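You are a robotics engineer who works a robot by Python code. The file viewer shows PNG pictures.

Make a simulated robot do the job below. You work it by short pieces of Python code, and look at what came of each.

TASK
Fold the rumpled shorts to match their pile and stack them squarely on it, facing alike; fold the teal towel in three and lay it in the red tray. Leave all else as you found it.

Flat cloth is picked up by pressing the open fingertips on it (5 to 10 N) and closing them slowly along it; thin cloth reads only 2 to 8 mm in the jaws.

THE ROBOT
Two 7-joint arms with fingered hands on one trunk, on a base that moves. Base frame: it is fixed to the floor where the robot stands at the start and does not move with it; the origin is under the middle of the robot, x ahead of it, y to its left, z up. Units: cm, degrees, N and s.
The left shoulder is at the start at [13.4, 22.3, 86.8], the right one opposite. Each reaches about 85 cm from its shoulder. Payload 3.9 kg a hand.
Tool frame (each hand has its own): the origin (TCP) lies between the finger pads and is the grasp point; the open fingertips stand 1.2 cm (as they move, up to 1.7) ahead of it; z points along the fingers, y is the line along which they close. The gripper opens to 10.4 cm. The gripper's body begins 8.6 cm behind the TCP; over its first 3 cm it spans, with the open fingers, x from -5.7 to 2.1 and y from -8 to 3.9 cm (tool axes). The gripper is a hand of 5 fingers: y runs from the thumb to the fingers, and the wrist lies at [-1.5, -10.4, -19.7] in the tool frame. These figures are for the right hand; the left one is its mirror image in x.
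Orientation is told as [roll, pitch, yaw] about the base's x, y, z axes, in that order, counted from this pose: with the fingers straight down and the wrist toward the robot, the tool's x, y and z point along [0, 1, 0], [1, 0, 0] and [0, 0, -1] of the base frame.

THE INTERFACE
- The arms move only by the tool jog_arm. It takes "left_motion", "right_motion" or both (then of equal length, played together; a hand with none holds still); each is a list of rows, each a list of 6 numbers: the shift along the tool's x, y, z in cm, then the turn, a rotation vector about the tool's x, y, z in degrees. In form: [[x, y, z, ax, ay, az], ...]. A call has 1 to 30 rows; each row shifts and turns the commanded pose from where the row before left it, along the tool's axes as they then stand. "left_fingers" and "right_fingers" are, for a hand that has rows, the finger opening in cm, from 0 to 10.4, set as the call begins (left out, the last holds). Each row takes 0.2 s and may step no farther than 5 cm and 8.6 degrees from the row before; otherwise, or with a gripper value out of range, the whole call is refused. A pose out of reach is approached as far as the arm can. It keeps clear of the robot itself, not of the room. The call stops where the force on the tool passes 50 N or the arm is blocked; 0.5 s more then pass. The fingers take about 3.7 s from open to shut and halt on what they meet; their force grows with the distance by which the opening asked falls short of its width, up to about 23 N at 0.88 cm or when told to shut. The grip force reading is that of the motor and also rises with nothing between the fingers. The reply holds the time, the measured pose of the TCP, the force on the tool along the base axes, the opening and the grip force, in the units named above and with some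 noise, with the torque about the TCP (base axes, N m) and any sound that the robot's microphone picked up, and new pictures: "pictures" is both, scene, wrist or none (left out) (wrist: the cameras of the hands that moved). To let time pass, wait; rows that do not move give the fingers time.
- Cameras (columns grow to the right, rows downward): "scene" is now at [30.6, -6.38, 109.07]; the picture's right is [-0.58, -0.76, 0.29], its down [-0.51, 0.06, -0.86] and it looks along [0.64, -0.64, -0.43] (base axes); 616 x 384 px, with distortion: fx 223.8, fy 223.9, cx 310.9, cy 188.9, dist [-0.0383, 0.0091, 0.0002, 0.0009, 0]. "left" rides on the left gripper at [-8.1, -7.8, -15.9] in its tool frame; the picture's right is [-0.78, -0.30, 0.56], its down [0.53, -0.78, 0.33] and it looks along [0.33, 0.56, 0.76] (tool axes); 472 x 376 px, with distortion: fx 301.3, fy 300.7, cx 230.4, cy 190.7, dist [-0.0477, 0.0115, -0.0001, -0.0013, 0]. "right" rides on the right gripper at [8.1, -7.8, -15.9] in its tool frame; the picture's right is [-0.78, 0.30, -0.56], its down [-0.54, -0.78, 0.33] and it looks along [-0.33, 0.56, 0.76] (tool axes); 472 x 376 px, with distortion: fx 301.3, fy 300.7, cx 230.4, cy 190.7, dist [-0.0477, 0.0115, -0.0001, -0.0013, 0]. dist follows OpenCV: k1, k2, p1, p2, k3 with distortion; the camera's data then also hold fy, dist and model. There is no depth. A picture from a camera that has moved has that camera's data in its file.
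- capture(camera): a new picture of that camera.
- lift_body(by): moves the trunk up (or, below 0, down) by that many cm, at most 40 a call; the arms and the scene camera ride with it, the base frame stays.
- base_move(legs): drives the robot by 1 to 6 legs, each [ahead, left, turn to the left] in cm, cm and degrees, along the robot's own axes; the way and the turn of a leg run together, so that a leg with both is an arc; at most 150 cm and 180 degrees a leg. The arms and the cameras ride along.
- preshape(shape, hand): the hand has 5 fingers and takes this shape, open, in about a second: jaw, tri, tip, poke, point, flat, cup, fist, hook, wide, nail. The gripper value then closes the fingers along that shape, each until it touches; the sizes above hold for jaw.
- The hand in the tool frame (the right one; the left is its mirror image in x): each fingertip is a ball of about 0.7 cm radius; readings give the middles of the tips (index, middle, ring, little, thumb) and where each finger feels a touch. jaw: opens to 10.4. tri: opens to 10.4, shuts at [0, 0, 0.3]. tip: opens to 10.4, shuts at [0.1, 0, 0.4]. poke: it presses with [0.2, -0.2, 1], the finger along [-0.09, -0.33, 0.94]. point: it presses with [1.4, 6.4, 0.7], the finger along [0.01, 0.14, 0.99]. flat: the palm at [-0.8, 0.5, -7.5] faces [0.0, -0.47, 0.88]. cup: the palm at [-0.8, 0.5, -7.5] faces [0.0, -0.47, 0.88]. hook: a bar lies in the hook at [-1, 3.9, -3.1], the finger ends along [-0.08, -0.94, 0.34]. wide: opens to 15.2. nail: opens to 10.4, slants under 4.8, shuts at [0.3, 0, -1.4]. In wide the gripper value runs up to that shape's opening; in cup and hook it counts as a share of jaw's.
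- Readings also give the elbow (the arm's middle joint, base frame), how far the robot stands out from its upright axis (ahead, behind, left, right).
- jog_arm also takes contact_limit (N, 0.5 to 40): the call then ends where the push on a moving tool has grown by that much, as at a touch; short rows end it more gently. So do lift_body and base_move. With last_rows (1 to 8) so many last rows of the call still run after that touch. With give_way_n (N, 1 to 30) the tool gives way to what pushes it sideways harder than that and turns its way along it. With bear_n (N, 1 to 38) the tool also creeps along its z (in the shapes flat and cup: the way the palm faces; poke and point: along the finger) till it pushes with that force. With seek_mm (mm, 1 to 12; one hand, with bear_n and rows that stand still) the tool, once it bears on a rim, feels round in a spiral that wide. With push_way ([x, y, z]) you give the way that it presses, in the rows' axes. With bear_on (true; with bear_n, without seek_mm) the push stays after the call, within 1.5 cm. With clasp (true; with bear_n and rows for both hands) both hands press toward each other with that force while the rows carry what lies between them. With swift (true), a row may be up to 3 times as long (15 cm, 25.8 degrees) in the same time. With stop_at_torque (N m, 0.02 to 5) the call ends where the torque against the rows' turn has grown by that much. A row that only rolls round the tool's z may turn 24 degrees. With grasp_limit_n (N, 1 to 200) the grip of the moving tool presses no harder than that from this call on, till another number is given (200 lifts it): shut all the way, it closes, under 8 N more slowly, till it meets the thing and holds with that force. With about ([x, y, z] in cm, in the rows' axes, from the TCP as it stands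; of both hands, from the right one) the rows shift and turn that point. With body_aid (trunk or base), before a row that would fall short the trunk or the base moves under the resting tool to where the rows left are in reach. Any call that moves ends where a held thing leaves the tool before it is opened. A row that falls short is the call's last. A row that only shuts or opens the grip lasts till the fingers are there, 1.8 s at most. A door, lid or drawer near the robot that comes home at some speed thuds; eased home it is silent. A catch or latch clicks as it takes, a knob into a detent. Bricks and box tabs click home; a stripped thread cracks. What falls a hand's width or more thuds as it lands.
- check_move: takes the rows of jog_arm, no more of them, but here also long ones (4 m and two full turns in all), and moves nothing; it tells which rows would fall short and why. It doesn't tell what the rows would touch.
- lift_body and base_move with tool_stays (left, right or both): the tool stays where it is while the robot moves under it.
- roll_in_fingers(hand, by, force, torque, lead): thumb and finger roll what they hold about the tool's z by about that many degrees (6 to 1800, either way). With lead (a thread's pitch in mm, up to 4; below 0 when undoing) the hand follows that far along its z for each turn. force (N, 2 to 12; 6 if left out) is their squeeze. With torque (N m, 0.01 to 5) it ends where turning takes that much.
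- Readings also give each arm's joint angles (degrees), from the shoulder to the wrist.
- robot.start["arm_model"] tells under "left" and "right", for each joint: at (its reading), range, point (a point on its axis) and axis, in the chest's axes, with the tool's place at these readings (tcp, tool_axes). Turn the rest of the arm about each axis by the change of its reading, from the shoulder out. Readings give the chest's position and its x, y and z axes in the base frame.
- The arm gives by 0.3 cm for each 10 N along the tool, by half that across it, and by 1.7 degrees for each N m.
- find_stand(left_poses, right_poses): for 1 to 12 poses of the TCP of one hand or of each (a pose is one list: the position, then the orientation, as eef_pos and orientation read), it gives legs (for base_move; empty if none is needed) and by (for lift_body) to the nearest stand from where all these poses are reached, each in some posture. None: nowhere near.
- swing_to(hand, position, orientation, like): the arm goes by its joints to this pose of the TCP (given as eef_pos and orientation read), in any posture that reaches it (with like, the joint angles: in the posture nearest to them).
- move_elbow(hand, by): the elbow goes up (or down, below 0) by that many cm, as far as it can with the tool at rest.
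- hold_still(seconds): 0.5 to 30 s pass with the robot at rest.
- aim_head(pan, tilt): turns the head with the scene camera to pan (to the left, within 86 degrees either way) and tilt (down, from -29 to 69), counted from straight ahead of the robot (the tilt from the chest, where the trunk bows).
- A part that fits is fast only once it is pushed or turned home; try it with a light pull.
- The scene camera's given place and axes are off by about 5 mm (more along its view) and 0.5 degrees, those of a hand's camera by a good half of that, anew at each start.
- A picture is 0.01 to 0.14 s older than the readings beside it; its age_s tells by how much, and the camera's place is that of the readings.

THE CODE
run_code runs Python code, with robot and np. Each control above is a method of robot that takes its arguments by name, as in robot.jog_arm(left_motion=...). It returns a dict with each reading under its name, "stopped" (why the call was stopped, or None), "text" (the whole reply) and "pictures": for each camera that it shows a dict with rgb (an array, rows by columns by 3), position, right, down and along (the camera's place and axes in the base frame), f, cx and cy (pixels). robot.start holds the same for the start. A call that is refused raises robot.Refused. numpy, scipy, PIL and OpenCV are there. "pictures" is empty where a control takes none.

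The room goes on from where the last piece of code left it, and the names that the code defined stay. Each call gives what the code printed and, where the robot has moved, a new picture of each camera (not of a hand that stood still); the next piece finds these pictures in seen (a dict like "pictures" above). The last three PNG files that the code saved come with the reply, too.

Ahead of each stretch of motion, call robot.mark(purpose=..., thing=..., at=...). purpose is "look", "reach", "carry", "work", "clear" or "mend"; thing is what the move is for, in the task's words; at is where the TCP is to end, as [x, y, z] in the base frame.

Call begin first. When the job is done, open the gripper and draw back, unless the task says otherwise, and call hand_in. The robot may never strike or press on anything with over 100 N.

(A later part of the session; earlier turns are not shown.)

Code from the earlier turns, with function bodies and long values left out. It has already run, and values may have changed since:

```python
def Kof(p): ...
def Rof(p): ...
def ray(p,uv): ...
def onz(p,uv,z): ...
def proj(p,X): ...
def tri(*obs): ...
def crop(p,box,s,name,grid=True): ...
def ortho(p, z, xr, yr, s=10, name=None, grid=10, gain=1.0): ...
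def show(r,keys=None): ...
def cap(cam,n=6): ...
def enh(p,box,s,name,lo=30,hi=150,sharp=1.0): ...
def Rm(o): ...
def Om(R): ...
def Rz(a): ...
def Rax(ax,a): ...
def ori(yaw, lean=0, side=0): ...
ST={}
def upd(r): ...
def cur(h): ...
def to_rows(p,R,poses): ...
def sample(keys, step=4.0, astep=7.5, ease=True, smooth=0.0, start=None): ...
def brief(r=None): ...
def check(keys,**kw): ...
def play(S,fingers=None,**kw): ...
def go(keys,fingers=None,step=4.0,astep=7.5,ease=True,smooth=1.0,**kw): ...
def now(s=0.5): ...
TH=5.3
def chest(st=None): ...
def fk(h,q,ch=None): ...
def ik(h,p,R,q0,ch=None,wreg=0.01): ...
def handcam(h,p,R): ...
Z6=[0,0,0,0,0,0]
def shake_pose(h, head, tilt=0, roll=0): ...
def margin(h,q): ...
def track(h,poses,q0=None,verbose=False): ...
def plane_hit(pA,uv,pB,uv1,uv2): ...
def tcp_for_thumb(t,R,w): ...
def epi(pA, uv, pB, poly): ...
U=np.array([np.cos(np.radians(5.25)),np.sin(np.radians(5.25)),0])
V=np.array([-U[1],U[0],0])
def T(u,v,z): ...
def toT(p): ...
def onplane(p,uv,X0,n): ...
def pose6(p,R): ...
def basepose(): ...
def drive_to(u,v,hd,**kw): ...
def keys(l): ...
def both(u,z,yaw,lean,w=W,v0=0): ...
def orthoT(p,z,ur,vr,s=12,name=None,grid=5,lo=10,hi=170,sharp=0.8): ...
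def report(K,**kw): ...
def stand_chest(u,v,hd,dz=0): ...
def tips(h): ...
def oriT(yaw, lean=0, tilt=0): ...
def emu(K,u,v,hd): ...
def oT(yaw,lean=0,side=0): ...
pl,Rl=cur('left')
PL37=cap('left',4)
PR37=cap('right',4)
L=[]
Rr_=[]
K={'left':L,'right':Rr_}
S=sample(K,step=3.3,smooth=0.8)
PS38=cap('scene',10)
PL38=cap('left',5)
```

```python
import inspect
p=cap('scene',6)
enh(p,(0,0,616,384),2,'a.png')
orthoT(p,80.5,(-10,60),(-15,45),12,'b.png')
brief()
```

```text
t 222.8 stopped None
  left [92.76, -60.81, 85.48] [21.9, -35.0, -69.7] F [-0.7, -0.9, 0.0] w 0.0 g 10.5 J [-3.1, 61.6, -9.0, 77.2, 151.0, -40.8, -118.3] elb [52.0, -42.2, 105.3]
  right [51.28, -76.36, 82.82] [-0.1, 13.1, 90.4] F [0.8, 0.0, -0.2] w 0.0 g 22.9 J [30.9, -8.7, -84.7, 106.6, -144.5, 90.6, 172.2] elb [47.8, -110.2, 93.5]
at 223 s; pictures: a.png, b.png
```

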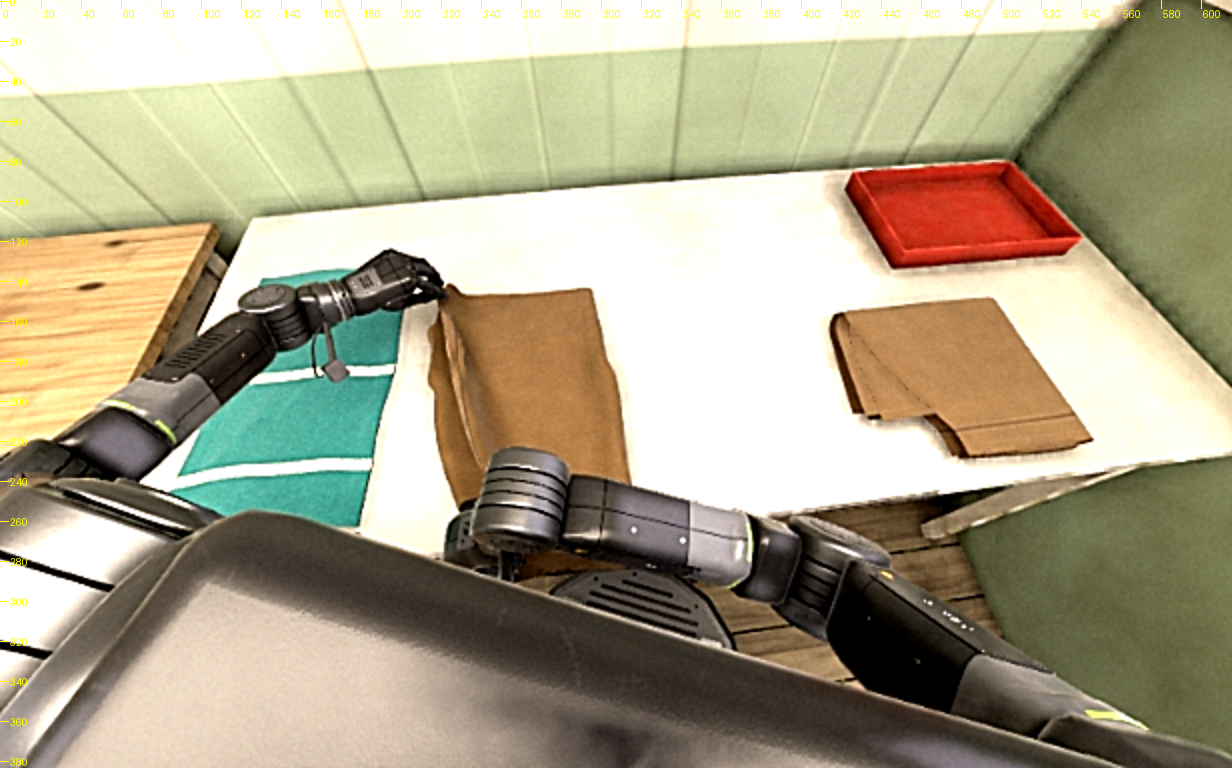

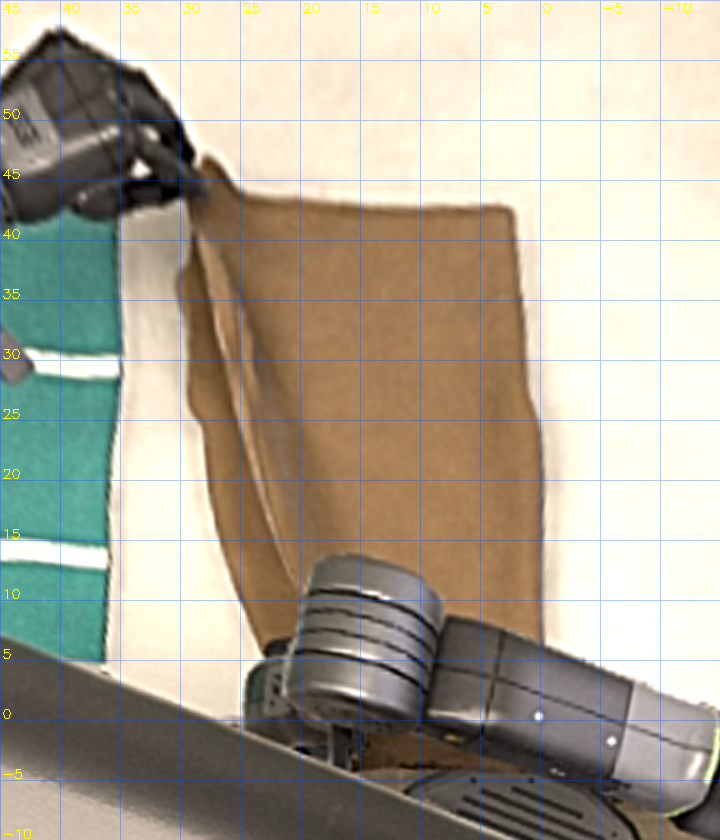

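```python
pl=cap('left',6); pr=cap('right',6)
enh(pl,(0,0,472,376),2,'a.png'); enh(pr,(0,0,472,376),2,'b.png')
for h in ['left','right']:
    print(h, toT(cur(h)[0]), [np.round(toT(t),1) for t in tips(h)])
print(np.round(oT(0,0,0),2)); print(np.round(oT(0,30,0),2)); print(np.round(oT(0,0,30),2)); print(np.round(oT(30,0,0),2))
print(basepose())
print(ST.keys())
```

```text
left [40.6  27.59 85.48] [array([40.4, 26.7, 85.2]), array([41.8, 27.9, 85.4]), array([42.9, 28.8, 86.3]), array([43.6, 29.9, 87.8]), array([40.9, 28.1, 85. ])]
right [-2.12 15.9  82.82] [array([-2.8, 16. , 82.4]), array([-1.3, 15.9, 82.2]), array([ 0.5, 15.7, 82.7]), array([ 2.2, 15.9, 83.9]), array([-2.1, 14.9, 82.7])]
[[-0.09  1.    0.  ]
 [ 1.    0.09  0.  ]
 [ 0.    0.   -1.  ]]
[[-0.09  0.86  0.5 ]
 [ 1.    0.08  0.05]
 [ 0.    0.5  -0.87]]
[[-0.08  1.   -0.05]
 [ 0.86  0.09  0.5 ]
 [ 0.5   0.   -0.87]]
[[-0.58  0.82  0.  ]
 [ 0.82  0.58  0.  ]
 [ 0.    0.   -1.  ]]
(array([ 35.06, -90.28,   0.  ]), -16.4)
dict_keys(['stopped', 'text', 'taken', 'clock', 'left_eef_pos', 'left_orientation', 'left_ft_force', 'left_mean force', 'left_torque', 'left_gripper_width', 'left_grip_force', 'left_shape', 'left_fingertips', 'left_joint angles', 'left_elbow', 'right_eef_pos', 'right_orientation', 'right_ft_force', 'right_mean force', 'right_torque', 'right_gripper_width', 'right_grip_force', 'right_shape', 'right_fingertips', 'right_joint angles', 'right_elbow', 'trunk travel left (down, up)', 'robot x, y, heading', 'stands out', 'chest position', 'chest axes', 'head pan, tilt', "left joints allow a turn about the tool's z of", "right joints allow a turn about the tool's z of", 'stopped in row 9 (right hand)', 'stopped in row 7 (right hand)', 'stops so far', 'stopped in row 12 (right hand)', 'stopped in row 6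 (left hand)', 'left_touch', 'stopped in row 4 (left hand)'])
at 223 s; pictures: a.png, b.png
```

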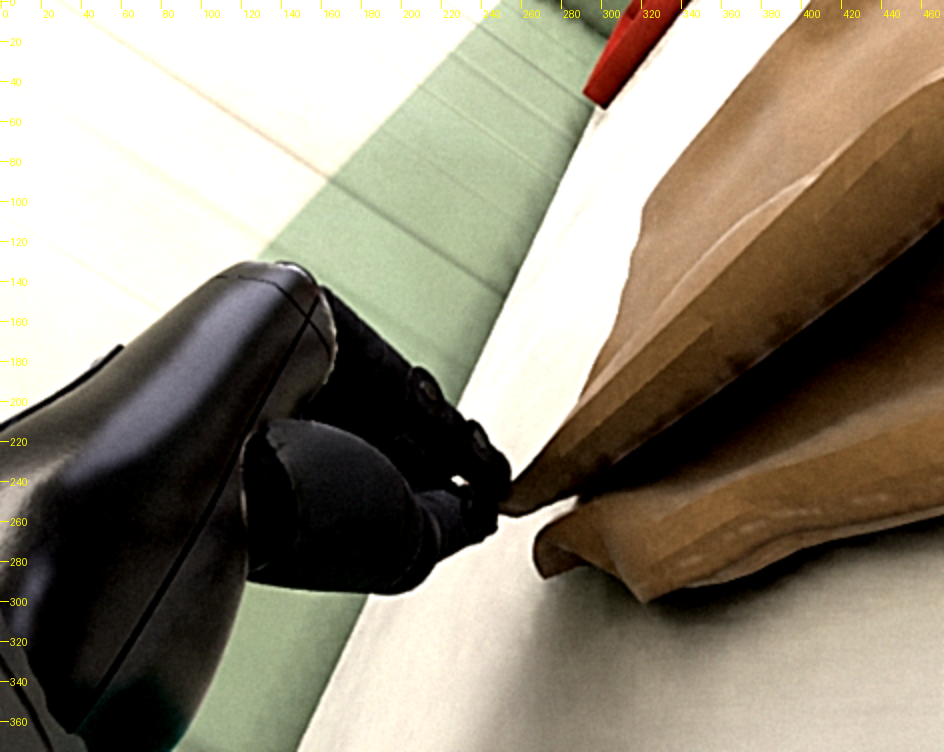

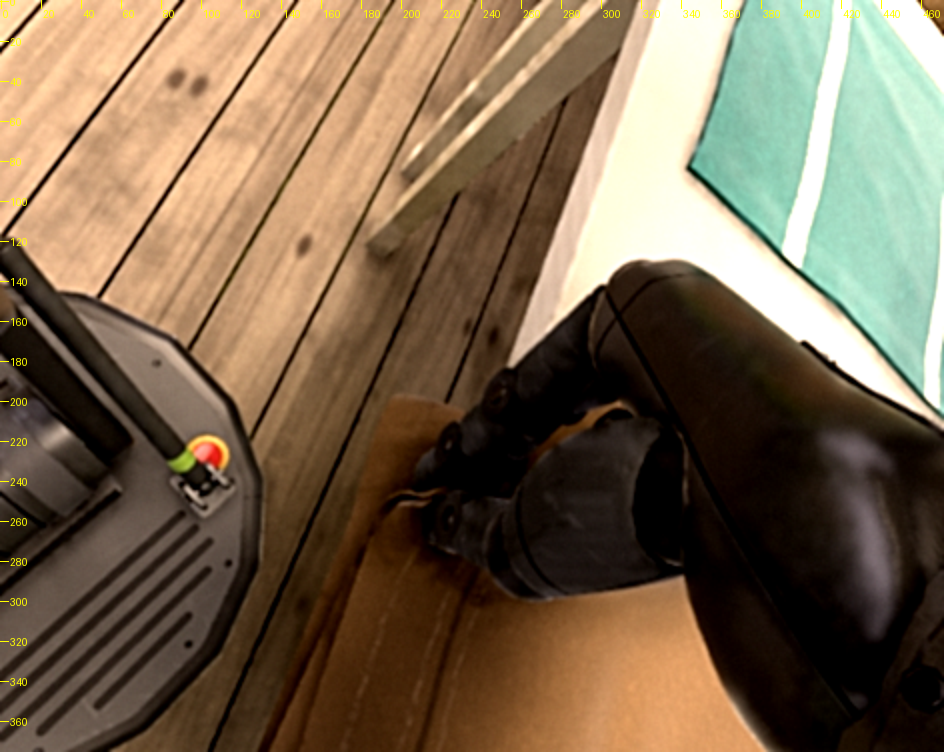

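```python
K={'left':[(T(40.2,29.0,83.0),oT(-75,35,22))],'right':[(T(-1.8,16.8,82.3),oT(85,-13))]}
S=report(K,step=1.0)
```

```text
left [  -3.   47.    9.   72.  126.  -53. -109.] err 0.0 margin 20 elb [-0. 46. 99.] wr [29. 46. 92.]
right [  28.  -10.  -83.  104. -147.   91.  169.] err 0.0 margin 1 elb [-10. -16.  93.] wr [ -1.  11. 104.]
5 rows: every row is in reach
at 223 s; pictures: scene
```

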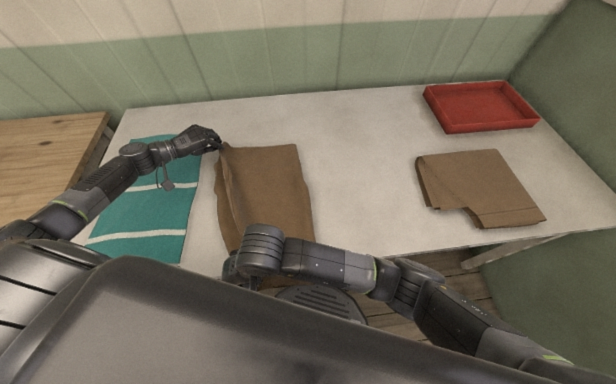

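```python
R=oT(-75,35,22); p=T(40.2,29.0,83.0)
print(toT(p+R@np.array([-8.1,-7.8,-15.9])), toT(p+R@np.array([1.5,-10.4,-19.7])))
robot.mark(purpose='work',thing='shorts',at=list(p))
r=play(S)
brief()
p=cap('scene',6)
orthoT(p,80.5,(-10,60),(-15,45),12,'b.png')
pl=cap('left',6); enh(pl,(0,0,472,376),2,'a.png')
```

```text
[23.79 38.16 88.12] [29.4  46.1  92.46]
t 224.4 stopped None
  left [92.29, -59.52, 83.04] [21.9, -35.0, -69.7] F [-0.7, -0.8, 0.2] w 0.0 g 10.4 J [-3.3, 54.5, -2.0, 72.0, 141.1, -47.2, -116.4] elb [51.1, -44.1, 102.1]
  right [51.51, -75.49, 82.3] [-0.1, 13.1, 90.4] F [0.2, -0.1, -0.1] w 0.0 g 22.7 J [30.6, -9.9, -85.1, 104.1, -145.0, 89.4, 171.8] elb [47.8, -109.5, 93.6]
at 225 s; pictures: scene, right, left, b.png, a.png
```

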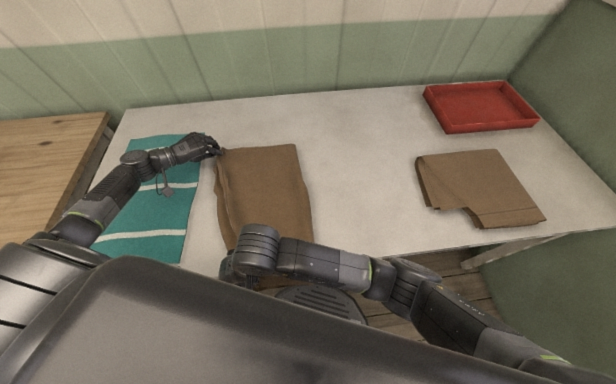

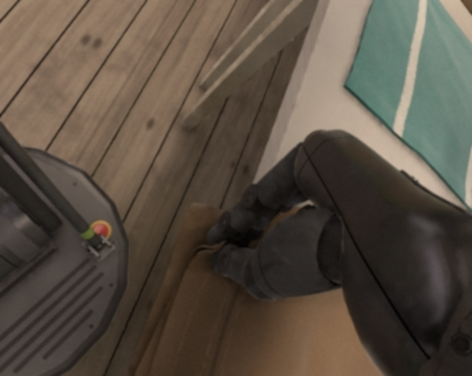

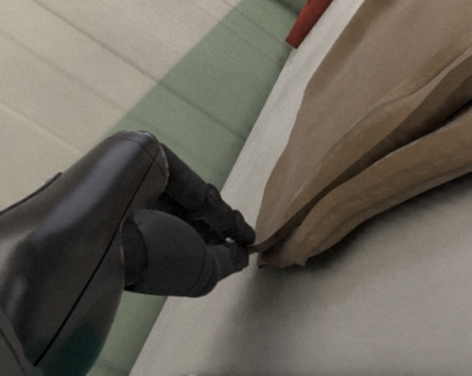

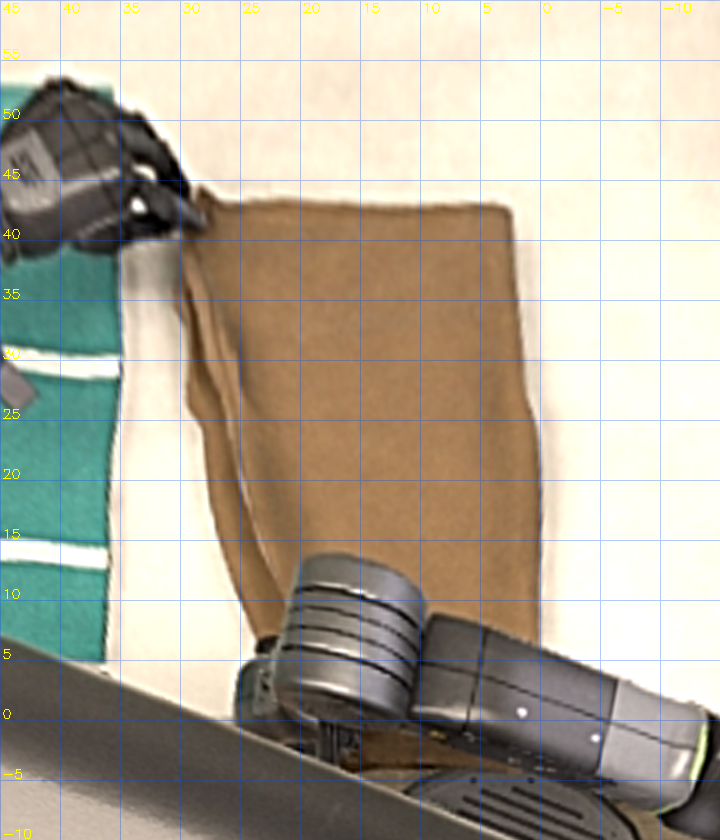

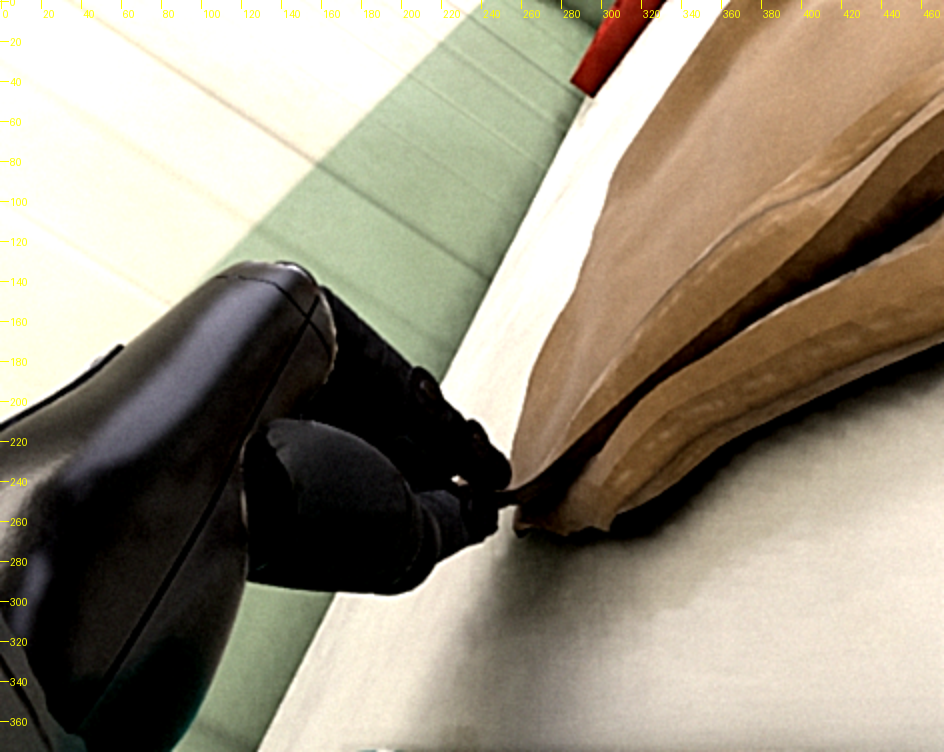

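```python
K={'left':[(T(38.8,32.0,85.5),oT(-75,35,22)),(T(28,35,93),oT(-55,35,5))],
   'right':[(T(-1.8,18.3,85.0),oT(85,-10)),(T(-1,13,93),oT(70,0))]}
S=report(K,step=2.5)
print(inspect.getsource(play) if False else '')
am=robot.start['arm_model']
print([ (j['range']) for j in am['right']['joints']] if 'joints' in am['right'] else am['right'])
```

```text
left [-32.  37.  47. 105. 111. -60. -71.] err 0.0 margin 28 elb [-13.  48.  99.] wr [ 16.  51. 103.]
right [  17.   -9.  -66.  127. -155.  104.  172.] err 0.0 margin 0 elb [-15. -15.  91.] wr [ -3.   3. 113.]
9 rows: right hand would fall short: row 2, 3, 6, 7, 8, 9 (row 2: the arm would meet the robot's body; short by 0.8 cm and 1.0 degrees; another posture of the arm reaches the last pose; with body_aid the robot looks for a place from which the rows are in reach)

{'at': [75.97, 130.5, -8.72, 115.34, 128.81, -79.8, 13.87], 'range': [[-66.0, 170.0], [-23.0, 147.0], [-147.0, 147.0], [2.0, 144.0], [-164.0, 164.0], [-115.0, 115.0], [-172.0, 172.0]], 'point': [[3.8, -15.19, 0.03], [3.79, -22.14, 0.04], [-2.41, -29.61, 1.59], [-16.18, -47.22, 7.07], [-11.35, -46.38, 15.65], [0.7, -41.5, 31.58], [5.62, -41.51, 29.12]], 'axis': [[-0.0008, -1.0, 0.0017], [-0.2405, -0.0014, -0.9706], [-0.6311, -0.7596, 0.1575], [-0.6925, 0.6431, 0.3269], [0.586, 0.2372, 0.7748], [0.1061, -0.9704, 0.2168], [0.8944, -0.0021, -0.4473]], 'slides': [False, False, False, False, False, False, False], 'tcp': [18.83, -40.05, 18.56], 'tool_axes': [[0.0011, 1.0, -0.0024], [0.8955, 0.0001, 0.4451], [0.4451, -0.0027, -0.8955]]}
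at 225 s; pictures: scene
```

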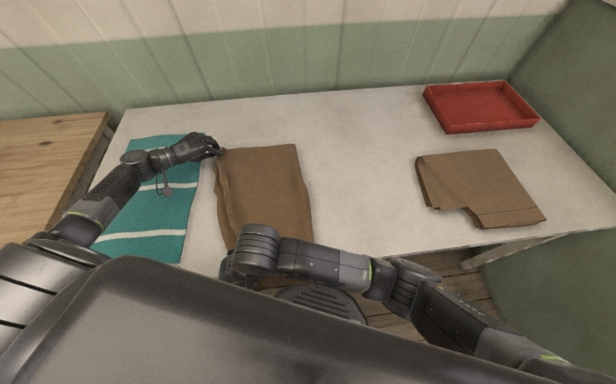

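```python
for k1,k2 in [((T(-1.3,17.3,85.5),oT(85,-13)),(T(4,14,92),oT(85,-10))),
              ((T(-1.3,17.3,85.5),oT(85,-12)),(T(6,12,92),oT(75,0))),
              ((T(-1.3,17.3,85.5),oT(85,-12)),(T(8,10,92),oT(70,15))),
              ((T(-1.3,17.3,85.5),oT(85,-12)),(T(8,10,92),oT(85,15,-10))),
             ]:
    K={'left':[(T(38.8,32.0,85.5),oT(-75,35,22)),(T(28,35,93),oT(-55,35,5))],'right':[k1,k2]}
    S=report(K,step=2.5)
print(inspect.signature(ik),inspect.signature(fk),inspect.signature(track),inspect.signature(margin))
```

```text
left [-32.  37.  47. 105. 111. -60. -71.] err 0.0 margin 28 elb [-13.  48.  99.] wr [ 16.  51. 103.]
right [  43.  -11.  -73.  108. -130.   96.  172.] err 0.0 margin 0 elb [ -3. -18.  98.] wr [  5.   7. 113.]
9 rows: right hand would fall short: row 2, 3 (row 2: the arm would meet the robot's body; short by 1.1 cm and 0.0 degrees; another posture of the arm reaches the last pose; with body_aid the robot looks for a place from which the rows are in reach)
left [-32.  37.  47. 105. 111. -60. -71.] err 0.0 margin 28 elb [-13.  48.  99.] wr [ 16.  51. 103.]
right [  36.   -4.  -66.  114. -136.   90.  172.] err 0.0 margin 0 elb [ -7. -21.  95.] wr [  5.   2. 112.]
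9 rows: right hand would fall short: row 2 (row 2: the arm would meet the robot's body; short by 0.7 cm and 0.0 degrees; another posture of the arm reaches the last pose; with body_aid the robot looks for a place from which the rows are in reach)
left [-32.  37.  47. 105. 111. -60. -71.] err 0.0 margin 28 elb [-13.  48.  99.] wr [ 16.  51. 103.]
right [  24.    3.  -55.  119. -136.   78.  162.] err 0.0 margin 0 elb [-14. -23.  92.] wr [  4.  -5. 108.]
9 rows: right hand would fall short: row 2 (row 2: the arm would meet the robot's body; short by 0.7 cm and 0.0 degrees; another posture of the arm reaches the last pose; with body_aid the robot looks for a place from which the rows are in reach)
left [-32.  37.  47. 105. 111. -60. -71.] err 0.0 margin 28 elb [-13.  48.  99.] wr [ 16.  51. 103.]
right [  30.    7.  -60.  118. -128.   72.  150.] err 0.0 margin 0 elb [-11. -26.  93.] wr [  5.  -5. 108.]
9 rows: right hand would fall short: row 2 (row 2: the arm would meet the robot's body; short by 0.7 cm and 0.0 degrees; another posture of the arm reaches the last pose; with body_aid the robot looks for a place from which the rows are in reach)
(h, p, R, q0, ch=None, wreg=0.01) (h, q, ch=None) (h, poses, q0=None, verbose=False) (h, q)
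at 225 s; pictures: scene
```

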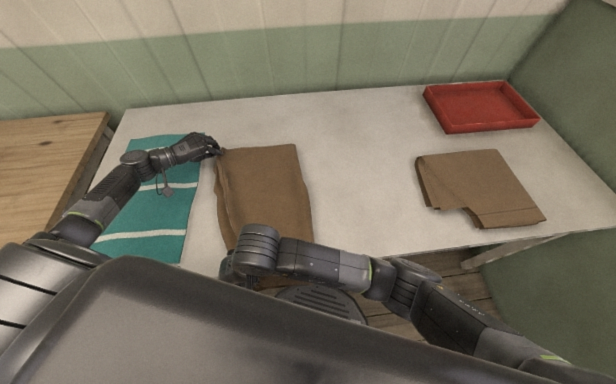

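```python
K={'left':[(T(38.8,32.0,85.5),oT(-75,35,22)),(T(28,35,93),oT(-55,35,5))],
   'right':[(T(-1.2,16.3,86),oT(85,-11)),(T(8,10,93),oT(80,15,-10))]}
S=report(K,step=2.5)
```

```text
left [-32.  37.  47. 105. 111. -60. -71.] err 0.0 margin 28 elb [-13.  48.  99.] wr [ 16.  51. 103.]
right [  28.    5.  -59.  121. -134.   75.  155.] err 0.0 margin 1 elb [-12. -24.  93.] wr [  3.  -5. 109.]
9 rows: every row is in reach
at 225 s; pictures: scene
```

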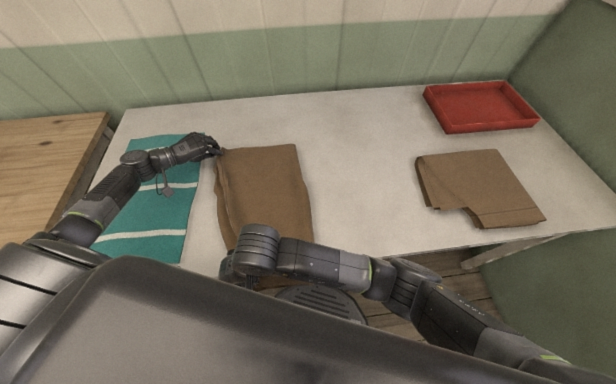

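```python
robot.mark(purpose='clear',thing='shorts',at=list(T(8,10,93)))
r=robot.jog_arm(left_motion=[Z6]*4,right_motion=[Z6]*4,left_fingers=2.8,right_fingers=3.0); upd(r); brief()
S=sample(K,step=2.5,smooth=1.0)
r=play(S); brief()
p=cap('scene',6)
orthoT(p,80.5,(-10,60),(-15,45),12,'b.png')
```

```text
t 226.1 stopped None
  left [92.27, -59.47, 83.0] [21.9, -35.0, -69.8] F [-0.1, 0.0, 0.1] w 2.84 g 0.2 J [-3.4, 54.5, -2.0, 72.0, 141.2, -47.3, -116.5] elb [51.1, -44.1, 102.1]
  right [51.52, -75.49, 82.29] [-0.1, 13.1, 90.4] F [-0.4, -0.2, 0.0] w 3.09 g 0.1 J [30.6, -9.9, -85.1, 104.2, -145.0, 89.4, 171.8] elb [47.8, -109.5, 93.6]
t 228.4 stopped None
  left [79.44, -54.56, 93.07] [5.1, -34.9, -49.8] F [0.2, 0.0, 0.1] w 2.84 g 0.1 J [-48.6, 49.2, 44.3, 104.4, 131.8, -44.6, -83.1] elb [36.4, -40.7, 107.1]
  right [61.87, -81.29, 92.96] [-9.7, -14.6, 85.1] F [-0.3, 0.1, -0.1] w 3.09 g 0.1 J [33.8, 7.9, -64.1, 120.7, -132.9, 70.5, 160.5] elb [47.2, -120.1, 94.4]
at 228 s; pictures: scene, right, left, b.png
```

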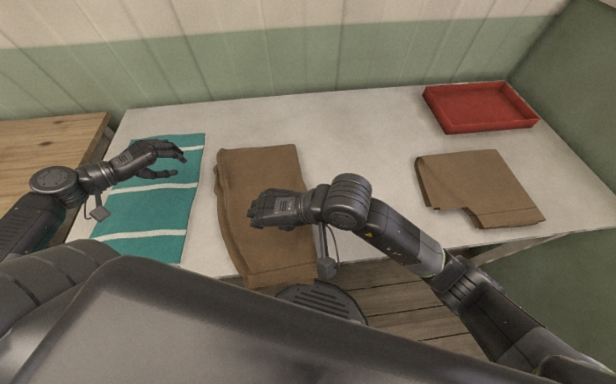

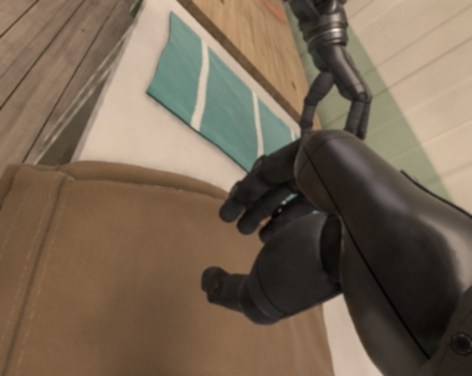

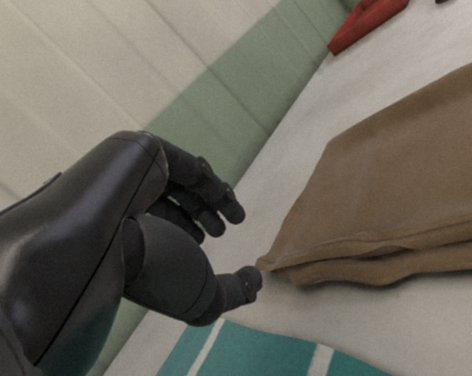

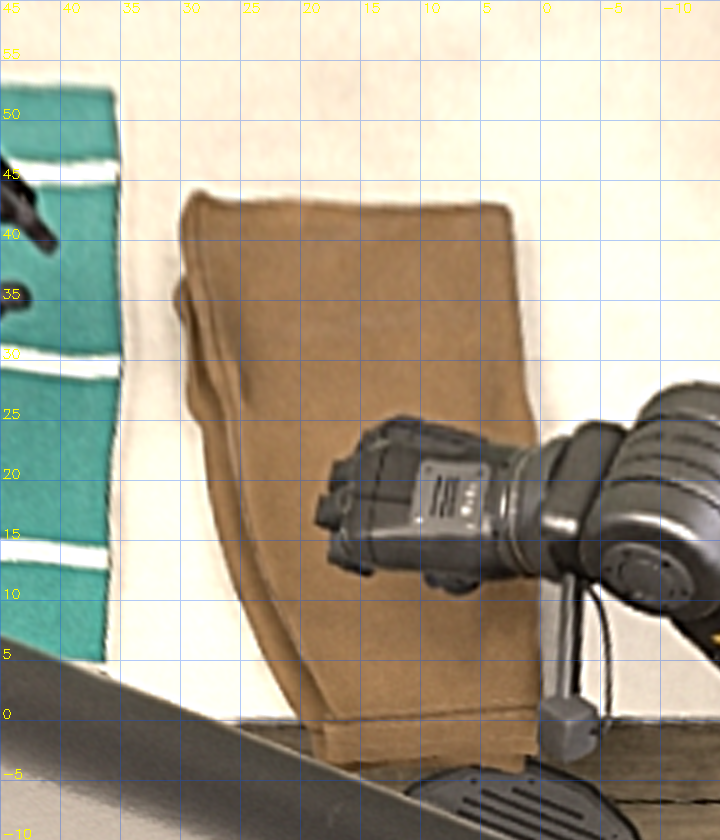

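```python
pl=cap('left',8); pr=cap('right',8)
enh(pl,(230,60,472,330),4,'a.png'); enh(pr,(0,120,300,376),3,'b.png')
p=cap('scene',8); enh(p,(190,130,350,300),6,'c.png')
```

```text
at 228 s; pictures: a.png, b.png, c.png
```

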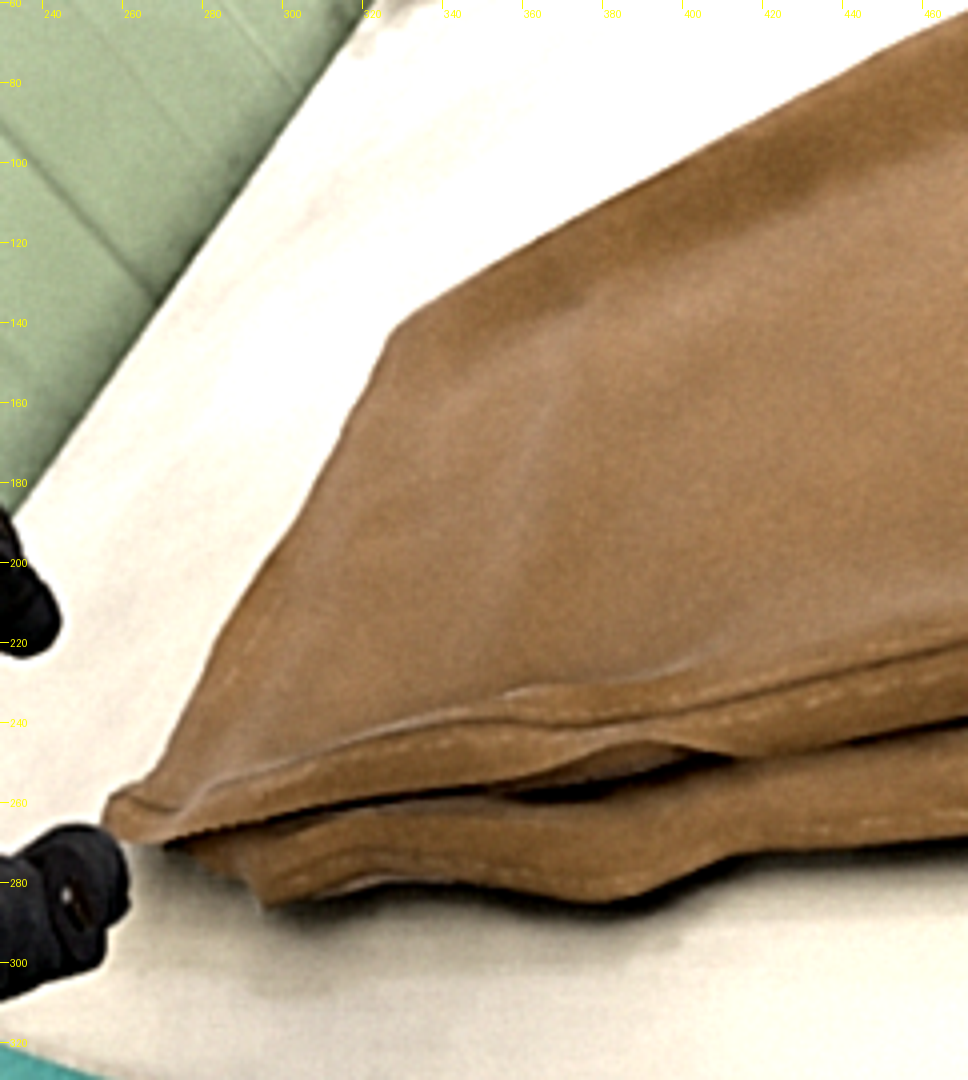

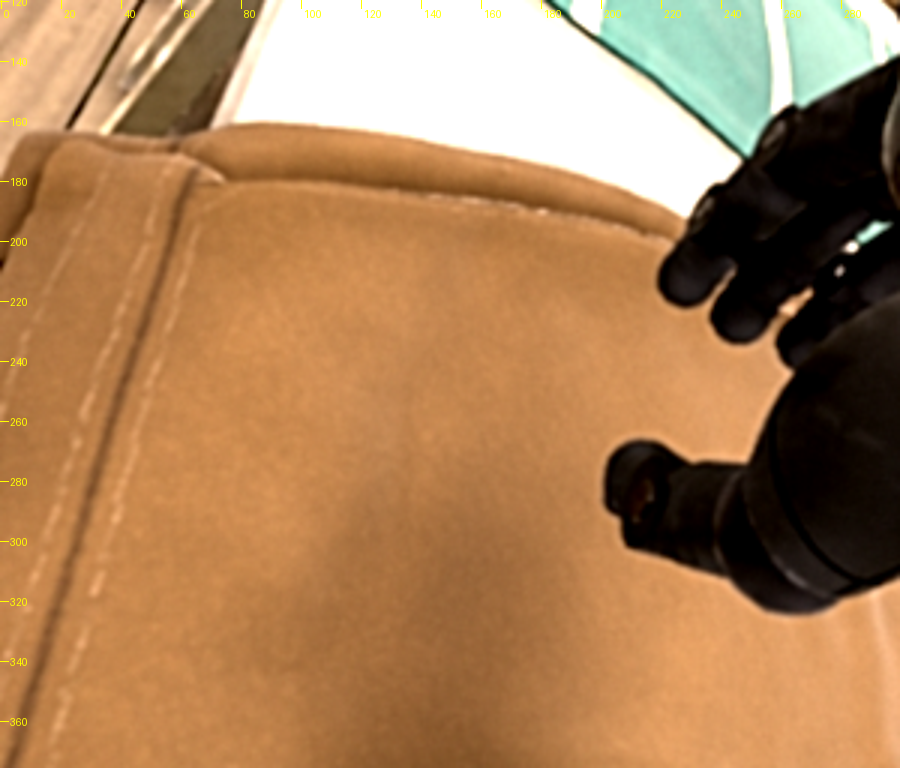

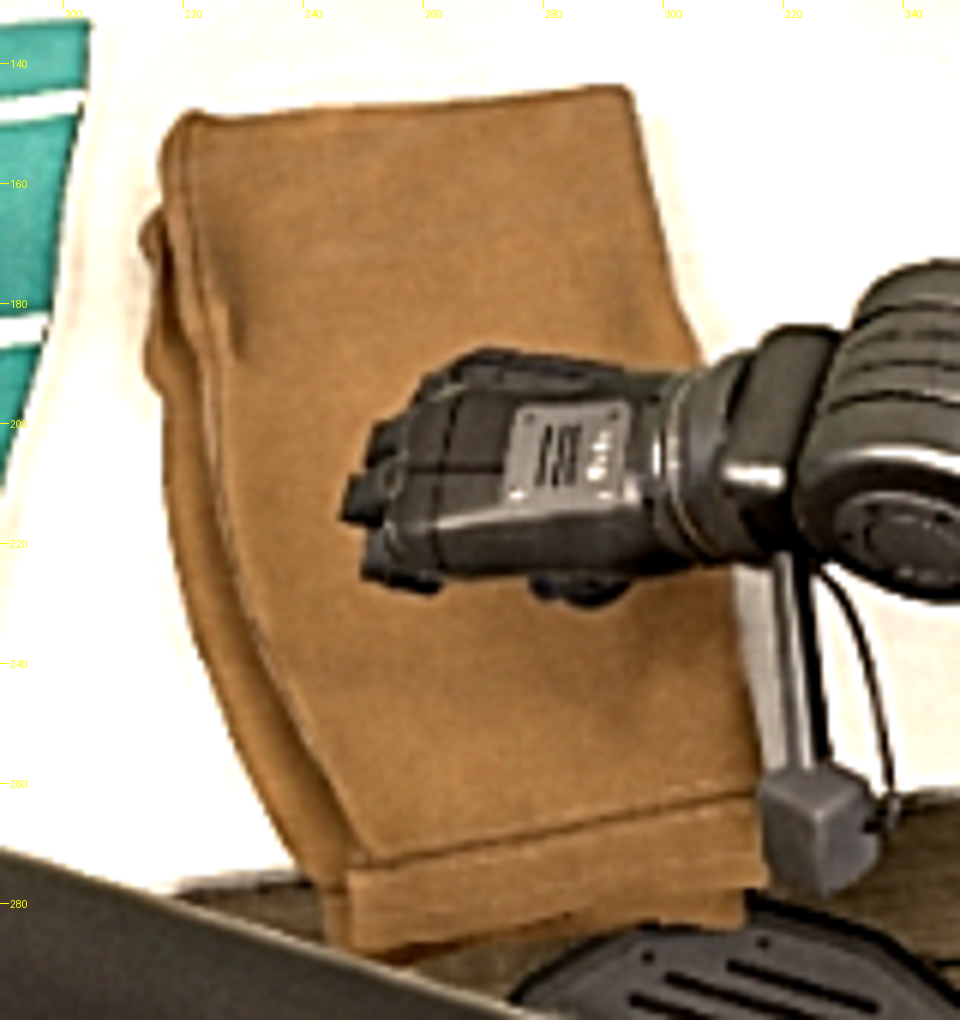

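```python
def tt(*a):
    x=tri(*a)
    if isinstance(x,tuple): 
        return np.round(toT(x[0]),1), x[1:]
    return np.round(toT(x),1)
print(tt((pl,(295,286)),(p,(213,167))))
print(tt((pl,(381,284)),(p,(214,191))))
print(tt((pl,(257,261)),(p,(220,148))))
print(tt((pl,(328,142)),(p,(294,144))))
print('band seam left top',tt((pr,(65,174)),(p,(251,274))))
print('band corner top',tt((pr,(19,167)),(p,(248,288))))
print('band corner lower',tt((pr,(5,165)),(p,(244,286))))
print(toT(pl['position']),toT(p['position']),toT(pr['position']))
```

```text
(array([35.6, 30.4, 80.9]), ([0.5, 0.2],))
(array([26.4, 29.3, 80.5]), ([2.1, 0.5],))
(array([42.5, 28.3, 82.2]), ([0.1, 0.0],))
(array([43.1,  2.8, 80.7]), ([2.6, 1.2],))
band seam left top (array([-0.6, 16.4, 83.7]), ([2.7, 0.8],))
band corner top (array([-3.2, 18.2, 79.3]), ([1.1, 0.3],))
band corner lower (array([-3.2, 19.3, 77.7]), ([11.6, 3.4],))
[ 11.55  41.89 100.88] [-12.61   3.   140.64] [ -4.41   0.95 104.92]
at 228 s; pictures: none, as the robot has not moved
```

```python
for n,q in dict(fl=(89.5,-127.7,83),fr=(92.3,-155.2,83),wl=(63.7,-139,82),wr=(65.3,-158.4,82),h1=(70,-128,81),h2=(70.7,-126.3,80)).items():
    print(n,np.round(toT(np.array(q,float)),1))
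orthoT(p,82.3,(-5,40),(-75,-28),20,'a.png')
enh(p,(400,135,560,240),7,'b.png')
```

```text
fl [ 31.2 -38.7  83. ]
fr [ 31.5 -66.4  83. ]
wl [  4.5 -47.6  82. ]
wr [  4.3 -67.1  82. ]
h1 [ 11.8 -37.2  81. ]
h2 [ 12.6 -35.6  80. ]
at 228 s; pictures: a.png, b.png
```

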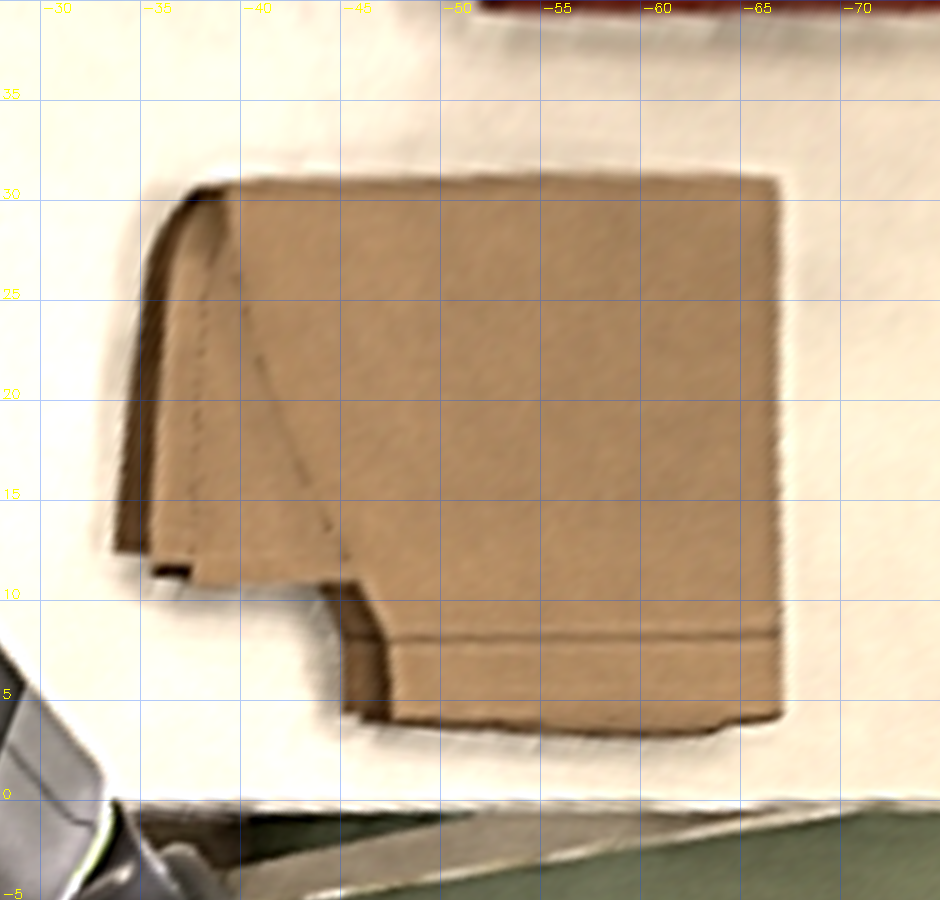

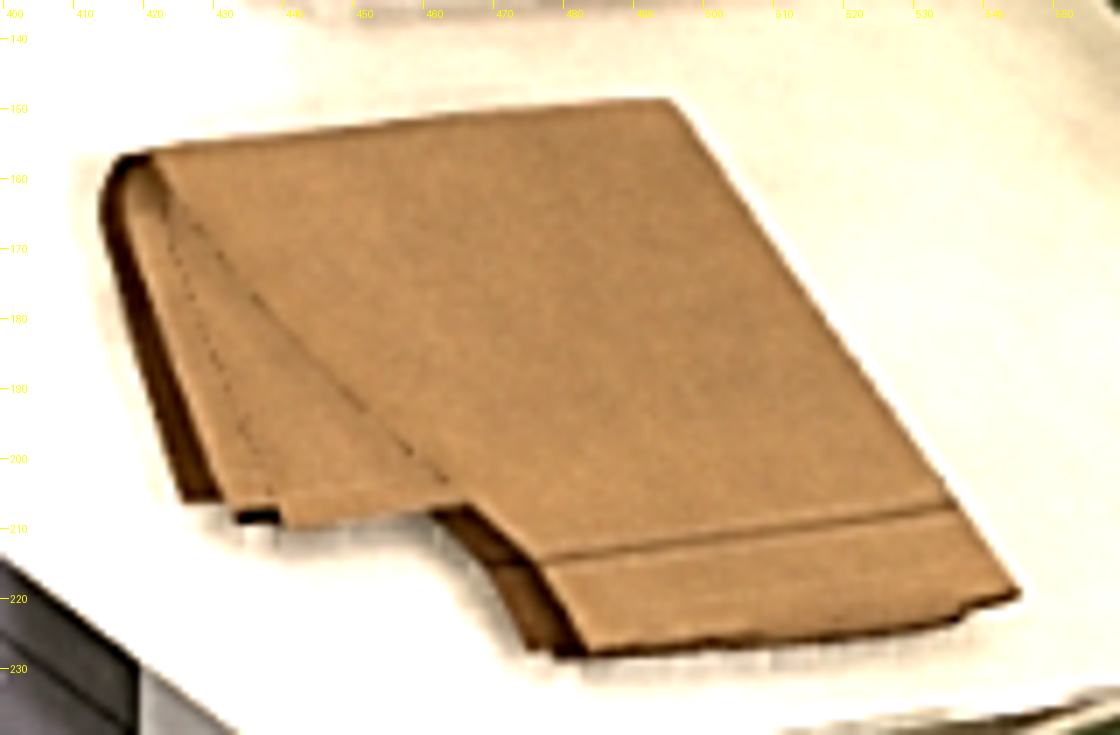

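```python
def band(u,z,lean,v0=9.15,hw=6.35,side=22):
    # both hands on the waistband, fingers pointing inward
    return {'left':(T(u,v0+hw,z),oT(0,lean,-side)),'right':(T(u,v0-hw,z),oT(0,lean,side))}
b=band(-1.3,81.3,70)
for h in b:
    P,R=b[h]
    sx=1 if h=='right' else -1
    print(h,'z',np.round([R[:,2]@U,R[:,2]@V,R[2,2]],2),'y',np.round([R[:,1]@U,R[:,1]@V,R[2,1]],2),'cam',np.round(toT(P+R@np.array([8.1*sx,-7.8,-15.9])),1),'wrist',np.round(toT(P+R@np.array([-1.5*sx,-10.4,-19.7])),1))
print(ST['chest position'],ST['chest axes'])
```

```text
left z [ 0.87 -0.37 -0.32] y [0.34 0.   0.94] cam [-20.7  13.9  80.1] wrist [-21.5  24.3  77.6]
right z [ 0.87  0.38 -0.32] y [0.34 0.   0.94] cam [-20.7   4.3  80.1] wrist [-21.5  -6.   77.6]
[32.75, -89.38, 121.4] [[0.9585, -0.2848, -0.0147], [0.2848, 0.9586, -0.0023], [0.0147, -0.002, 0.9999]]
at 228 s; pictures: none, as the robot has not moved
```

```python
def seqK(lst):
    return {h:[b[h] for b in lst] for h in ['left','right']}
path=[band(-8,84,70),band(-1.3,81.3,70),band(3,95,65),band(7,115,55),band(8,133,50),band(14,126,50),band(33,108,45),band(22,99,55),band(7.5,85,60)]
Ke=emu(seqK(path),-42,9.15,TH)
rng=np.random.default_rng(0)
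x=ik('right',Ke['right'][0][0],Ke['right'][0][1],np.array([20,20,-30,90,0,-30,0.]))
print(x)
print(fk('right',x[0]))
```

```text
(array([ -7.37,  31.86, -55.61, 100.09,  57.63,  54.25, -37.66]), np.float64(2.889432879769606e-05))
(array([  65.87, -106.  ,   84.  ]), array([[-0.08,  0.33,  0.94],
       [ 0.99, -0.1 ,  0.11],
       [ 0.13,  0.94, -0.32]]), array([[  32.07, -105.02,  121.41],
       [  30.08, -111.68,  121.44],
       [  27.47, -116.35,  113.19],
       [  22.72, -126.18,   92.93],
       [  29.33, -121.1 ,   87.63],
       [  43.99, -108.71,   80.25],
       [  49.21, -108.53,   81.97]]))
at 228 s; pictures: none, as the robot has not moved
```

```python
def dense(h,lst,step=3):
    from scipy.spatial.transform import Rotation as Ro, Slerp
    out=[lst[0]]
    for (p0,R0),(p1,R1) in zip(lst[:-1],lst[1:]):
        ang=np.degrees(np.linalg.norm(Ro.from_matrix(R0.T@R1).as_rotvec()))
        n=int(max(np.linalg.norm(p1-p0)/step,ang/6))+1
        sl=Slerp([0,1],Ro.from_matrix([R0,R1]))
        for i in range(1,n+1):
            out.append((p0+(p1-p0)*i/n,sl(i/n).as_matrix()))
    return out
def survey(h,lst,N=40,show=6):
    rg=np.array(am[h]['range']); res=[]
    qn=np.array(ST[h+'_joint angles'])
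    D=dense(h,lst)
    for i in range(N):
        q0=rng.uniform(rg[:,0]*0.7,rg[:,1]*0.7)
        q,e=ik(h,lst[0][0],lst[0][1],q0)
        if e>0.05: continue
        if any(np.abs(q-r[1]).max()<15 for r in res): continue
        qq=q.copy(); m=1e9; em=0; tot=0
        for P,R in D:
            q2,e=ik(h,P,R,qq); tot+=np.abs(q2-qq).sum(); qq=q2; m=min(m,margin(h,qq)); em=max(em,e)
        res.append((m,q,em,qq,tot))
    res.sort(key=lambda r:-r[0])
    for m,q,em,qq,tot in res[:show]:
        print(h,'margin',round(m),'q0',np.round(q),'err',round(em,2),'end',np.round(qq),'travel',round(tot),'from now',round(np.abs(q-qn).max()),'elbz',round(fk(h,q)[2][3][2]))
    return res
for h in ['left','right']:
    print(ST[h+'_joint angles']); survey(h,Ke[h],30,10)
```

```text
[-48.6, 49.2, 44.3, 104.4, 131.8, -44.6, -83.1]
left margin 10 q0 [  10.   37.  -79.  100. -106.  -69.  133.] err 0.0 end [ 19.  31. -63.  93. -88. -44. 133.] travel 1307 from now 238 elbz 94
left margin 0 q0 [ -7.  31. -56. 100.  58.  54. -39.] err 4.79 end [  7.  23. -43.  93.  76.  29. -45.] travel 1393 from now 100 elbz 93
left margin 0 q0 [ -31.  -14.   -0.  100.  138.  -45. -145.] err 4.79 end [  7.  23. -43.  93.  76.  29. -45.] travel 1523 from now 64 elbz 93
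[33.8, 7.9, -64.1, 120.7, -132.9, 70.5, 160.5]
right margin 10 q0 [  10.   38.  -80.  100. -106.  -69.  135.] err 0.0 end [  7.  24. -43.  93.  75.  29. -43.] travel 1564 from now 140 elbz 95
right margin 0 q0 [ -31.  -14.    0.  100.  138.  -45. -143.] err 4.59 end [  7.  24. -43.  93.  75.  29. -43.] travel 1524 from now 304 elbz 93
right margin 0 q0 [ -7.  32. -56. 100.  58.  54. -38.] err 4.59 end [  7.  24. -43.  93.  75.  29. -43.] travel 1401 from now 198 elbz 93
at 228 s; pictures: none, as the robot has not moved
```

```python
def jpath(h,lst,q0):
    q=np.array(q0,float); q,e=ik(h,lst[0][0],lst[0][1],q)
    print(h,np.round(q),round(e,2))
    for a,b in zip(lst[:-1],lst[1:]):
        m=1e9;em=0
        for P,R in dense(h,[a,b])[1:]:
            q,e=ik(h,P,R,q); m=min(m,margin(h,q)); em=max(em,e)
        J=fk(h,q)[2]
        print('   ',np.round(q),'err',round(em,2),'margin',round(m),'d',round(np.linalg.norm(J[5]-J[1])),'elbz',round(J[3][2]))
    return q
jpath('right',Ke['right'],[-7,32,-56,100,58,54,-38])
path=[band(-8,84,65),band(-1.3,81.3,65),band(6,95,55),band(14,115,45),band(16,133,40),band(22,126,40),band(41,108,45),band(30,99,50),band(15.5,85,55)]
Ke=emu(seqK(path),-44,9.15,TH)
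jpath('right',Ke['right'],[-7,32,-56,100,58,54,-38])
```

```text
right [ -7.  32. -56. 100.  58.  54. -38.] 0.0
    [  0.  26. -52.  87.  54.  51. -28.] err 0.0 margin 48 d 48 elbz 91
    [  1.  28. -40. 115.  93.  28. -67.] err 0.0 margin 29 d 37 elbz 92
    [  95.   47. -106.  134.  164.   71.  -64.] err 0.17 margin 0 d 28 elbz 123
    [ 156.   36. -147.  123.  164.   39.  -15.] err 4.59 margin 0 d 34 elbz 145
    [ 143.   30. -147.  117.  164.   46.  -16.] err 4.14 margin 0 d 37 elbz 143
    [  98.   21. -121.   67.  164.   28.  -34.] err 2.44 margin 0 d 55 elbz 124
    [ 50.  32. -69.  90. 135.  35. -66.] err 0.0 margin 2 d 48 elbz 103
    [  7.  24. -43.  93.  75.  29. -43.] err 0.0 margin 34 d 46 elbz 91
right [ -6.  32. -55. 103.  66.  49. -42.] 0.0
    [  2.  26. -51.  90.  62.  45. -32.] err 0.0 margin 45 d 48 elbz 91
    [ 26.  38. -60. 113. 126.  43. -75.] err 0.0 margin 31 d 38 elbz 98
    [ 129.   27. -147.  114.  164.   52.  -17.] err 1.8 margin 0 d 38 elbz 139
    [ 150.   25. -147.   95.  164.   11.   -1.] err 3.67 margin 0 d 46 elbz 147
    [ 137.   21. -147.   88.  164.   18.   -3.] err 3.39 margin 0 d 48 elbz 143
    [ 83.  -3. -80.   7.   6.   6.  88.] err 2.04 margin 0 d 63 elbz 117
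    [ 68.  -3. -69.   2.  27.  35.  53.] err 5.94 margin 0 d 63 elbz 110
    [ 43.  -5. -65.   2.  45.  71.  24.] err 8.03 margin 0 d 63 elbz 98
at 228 s; pictures: none, as the robot has not moved
```

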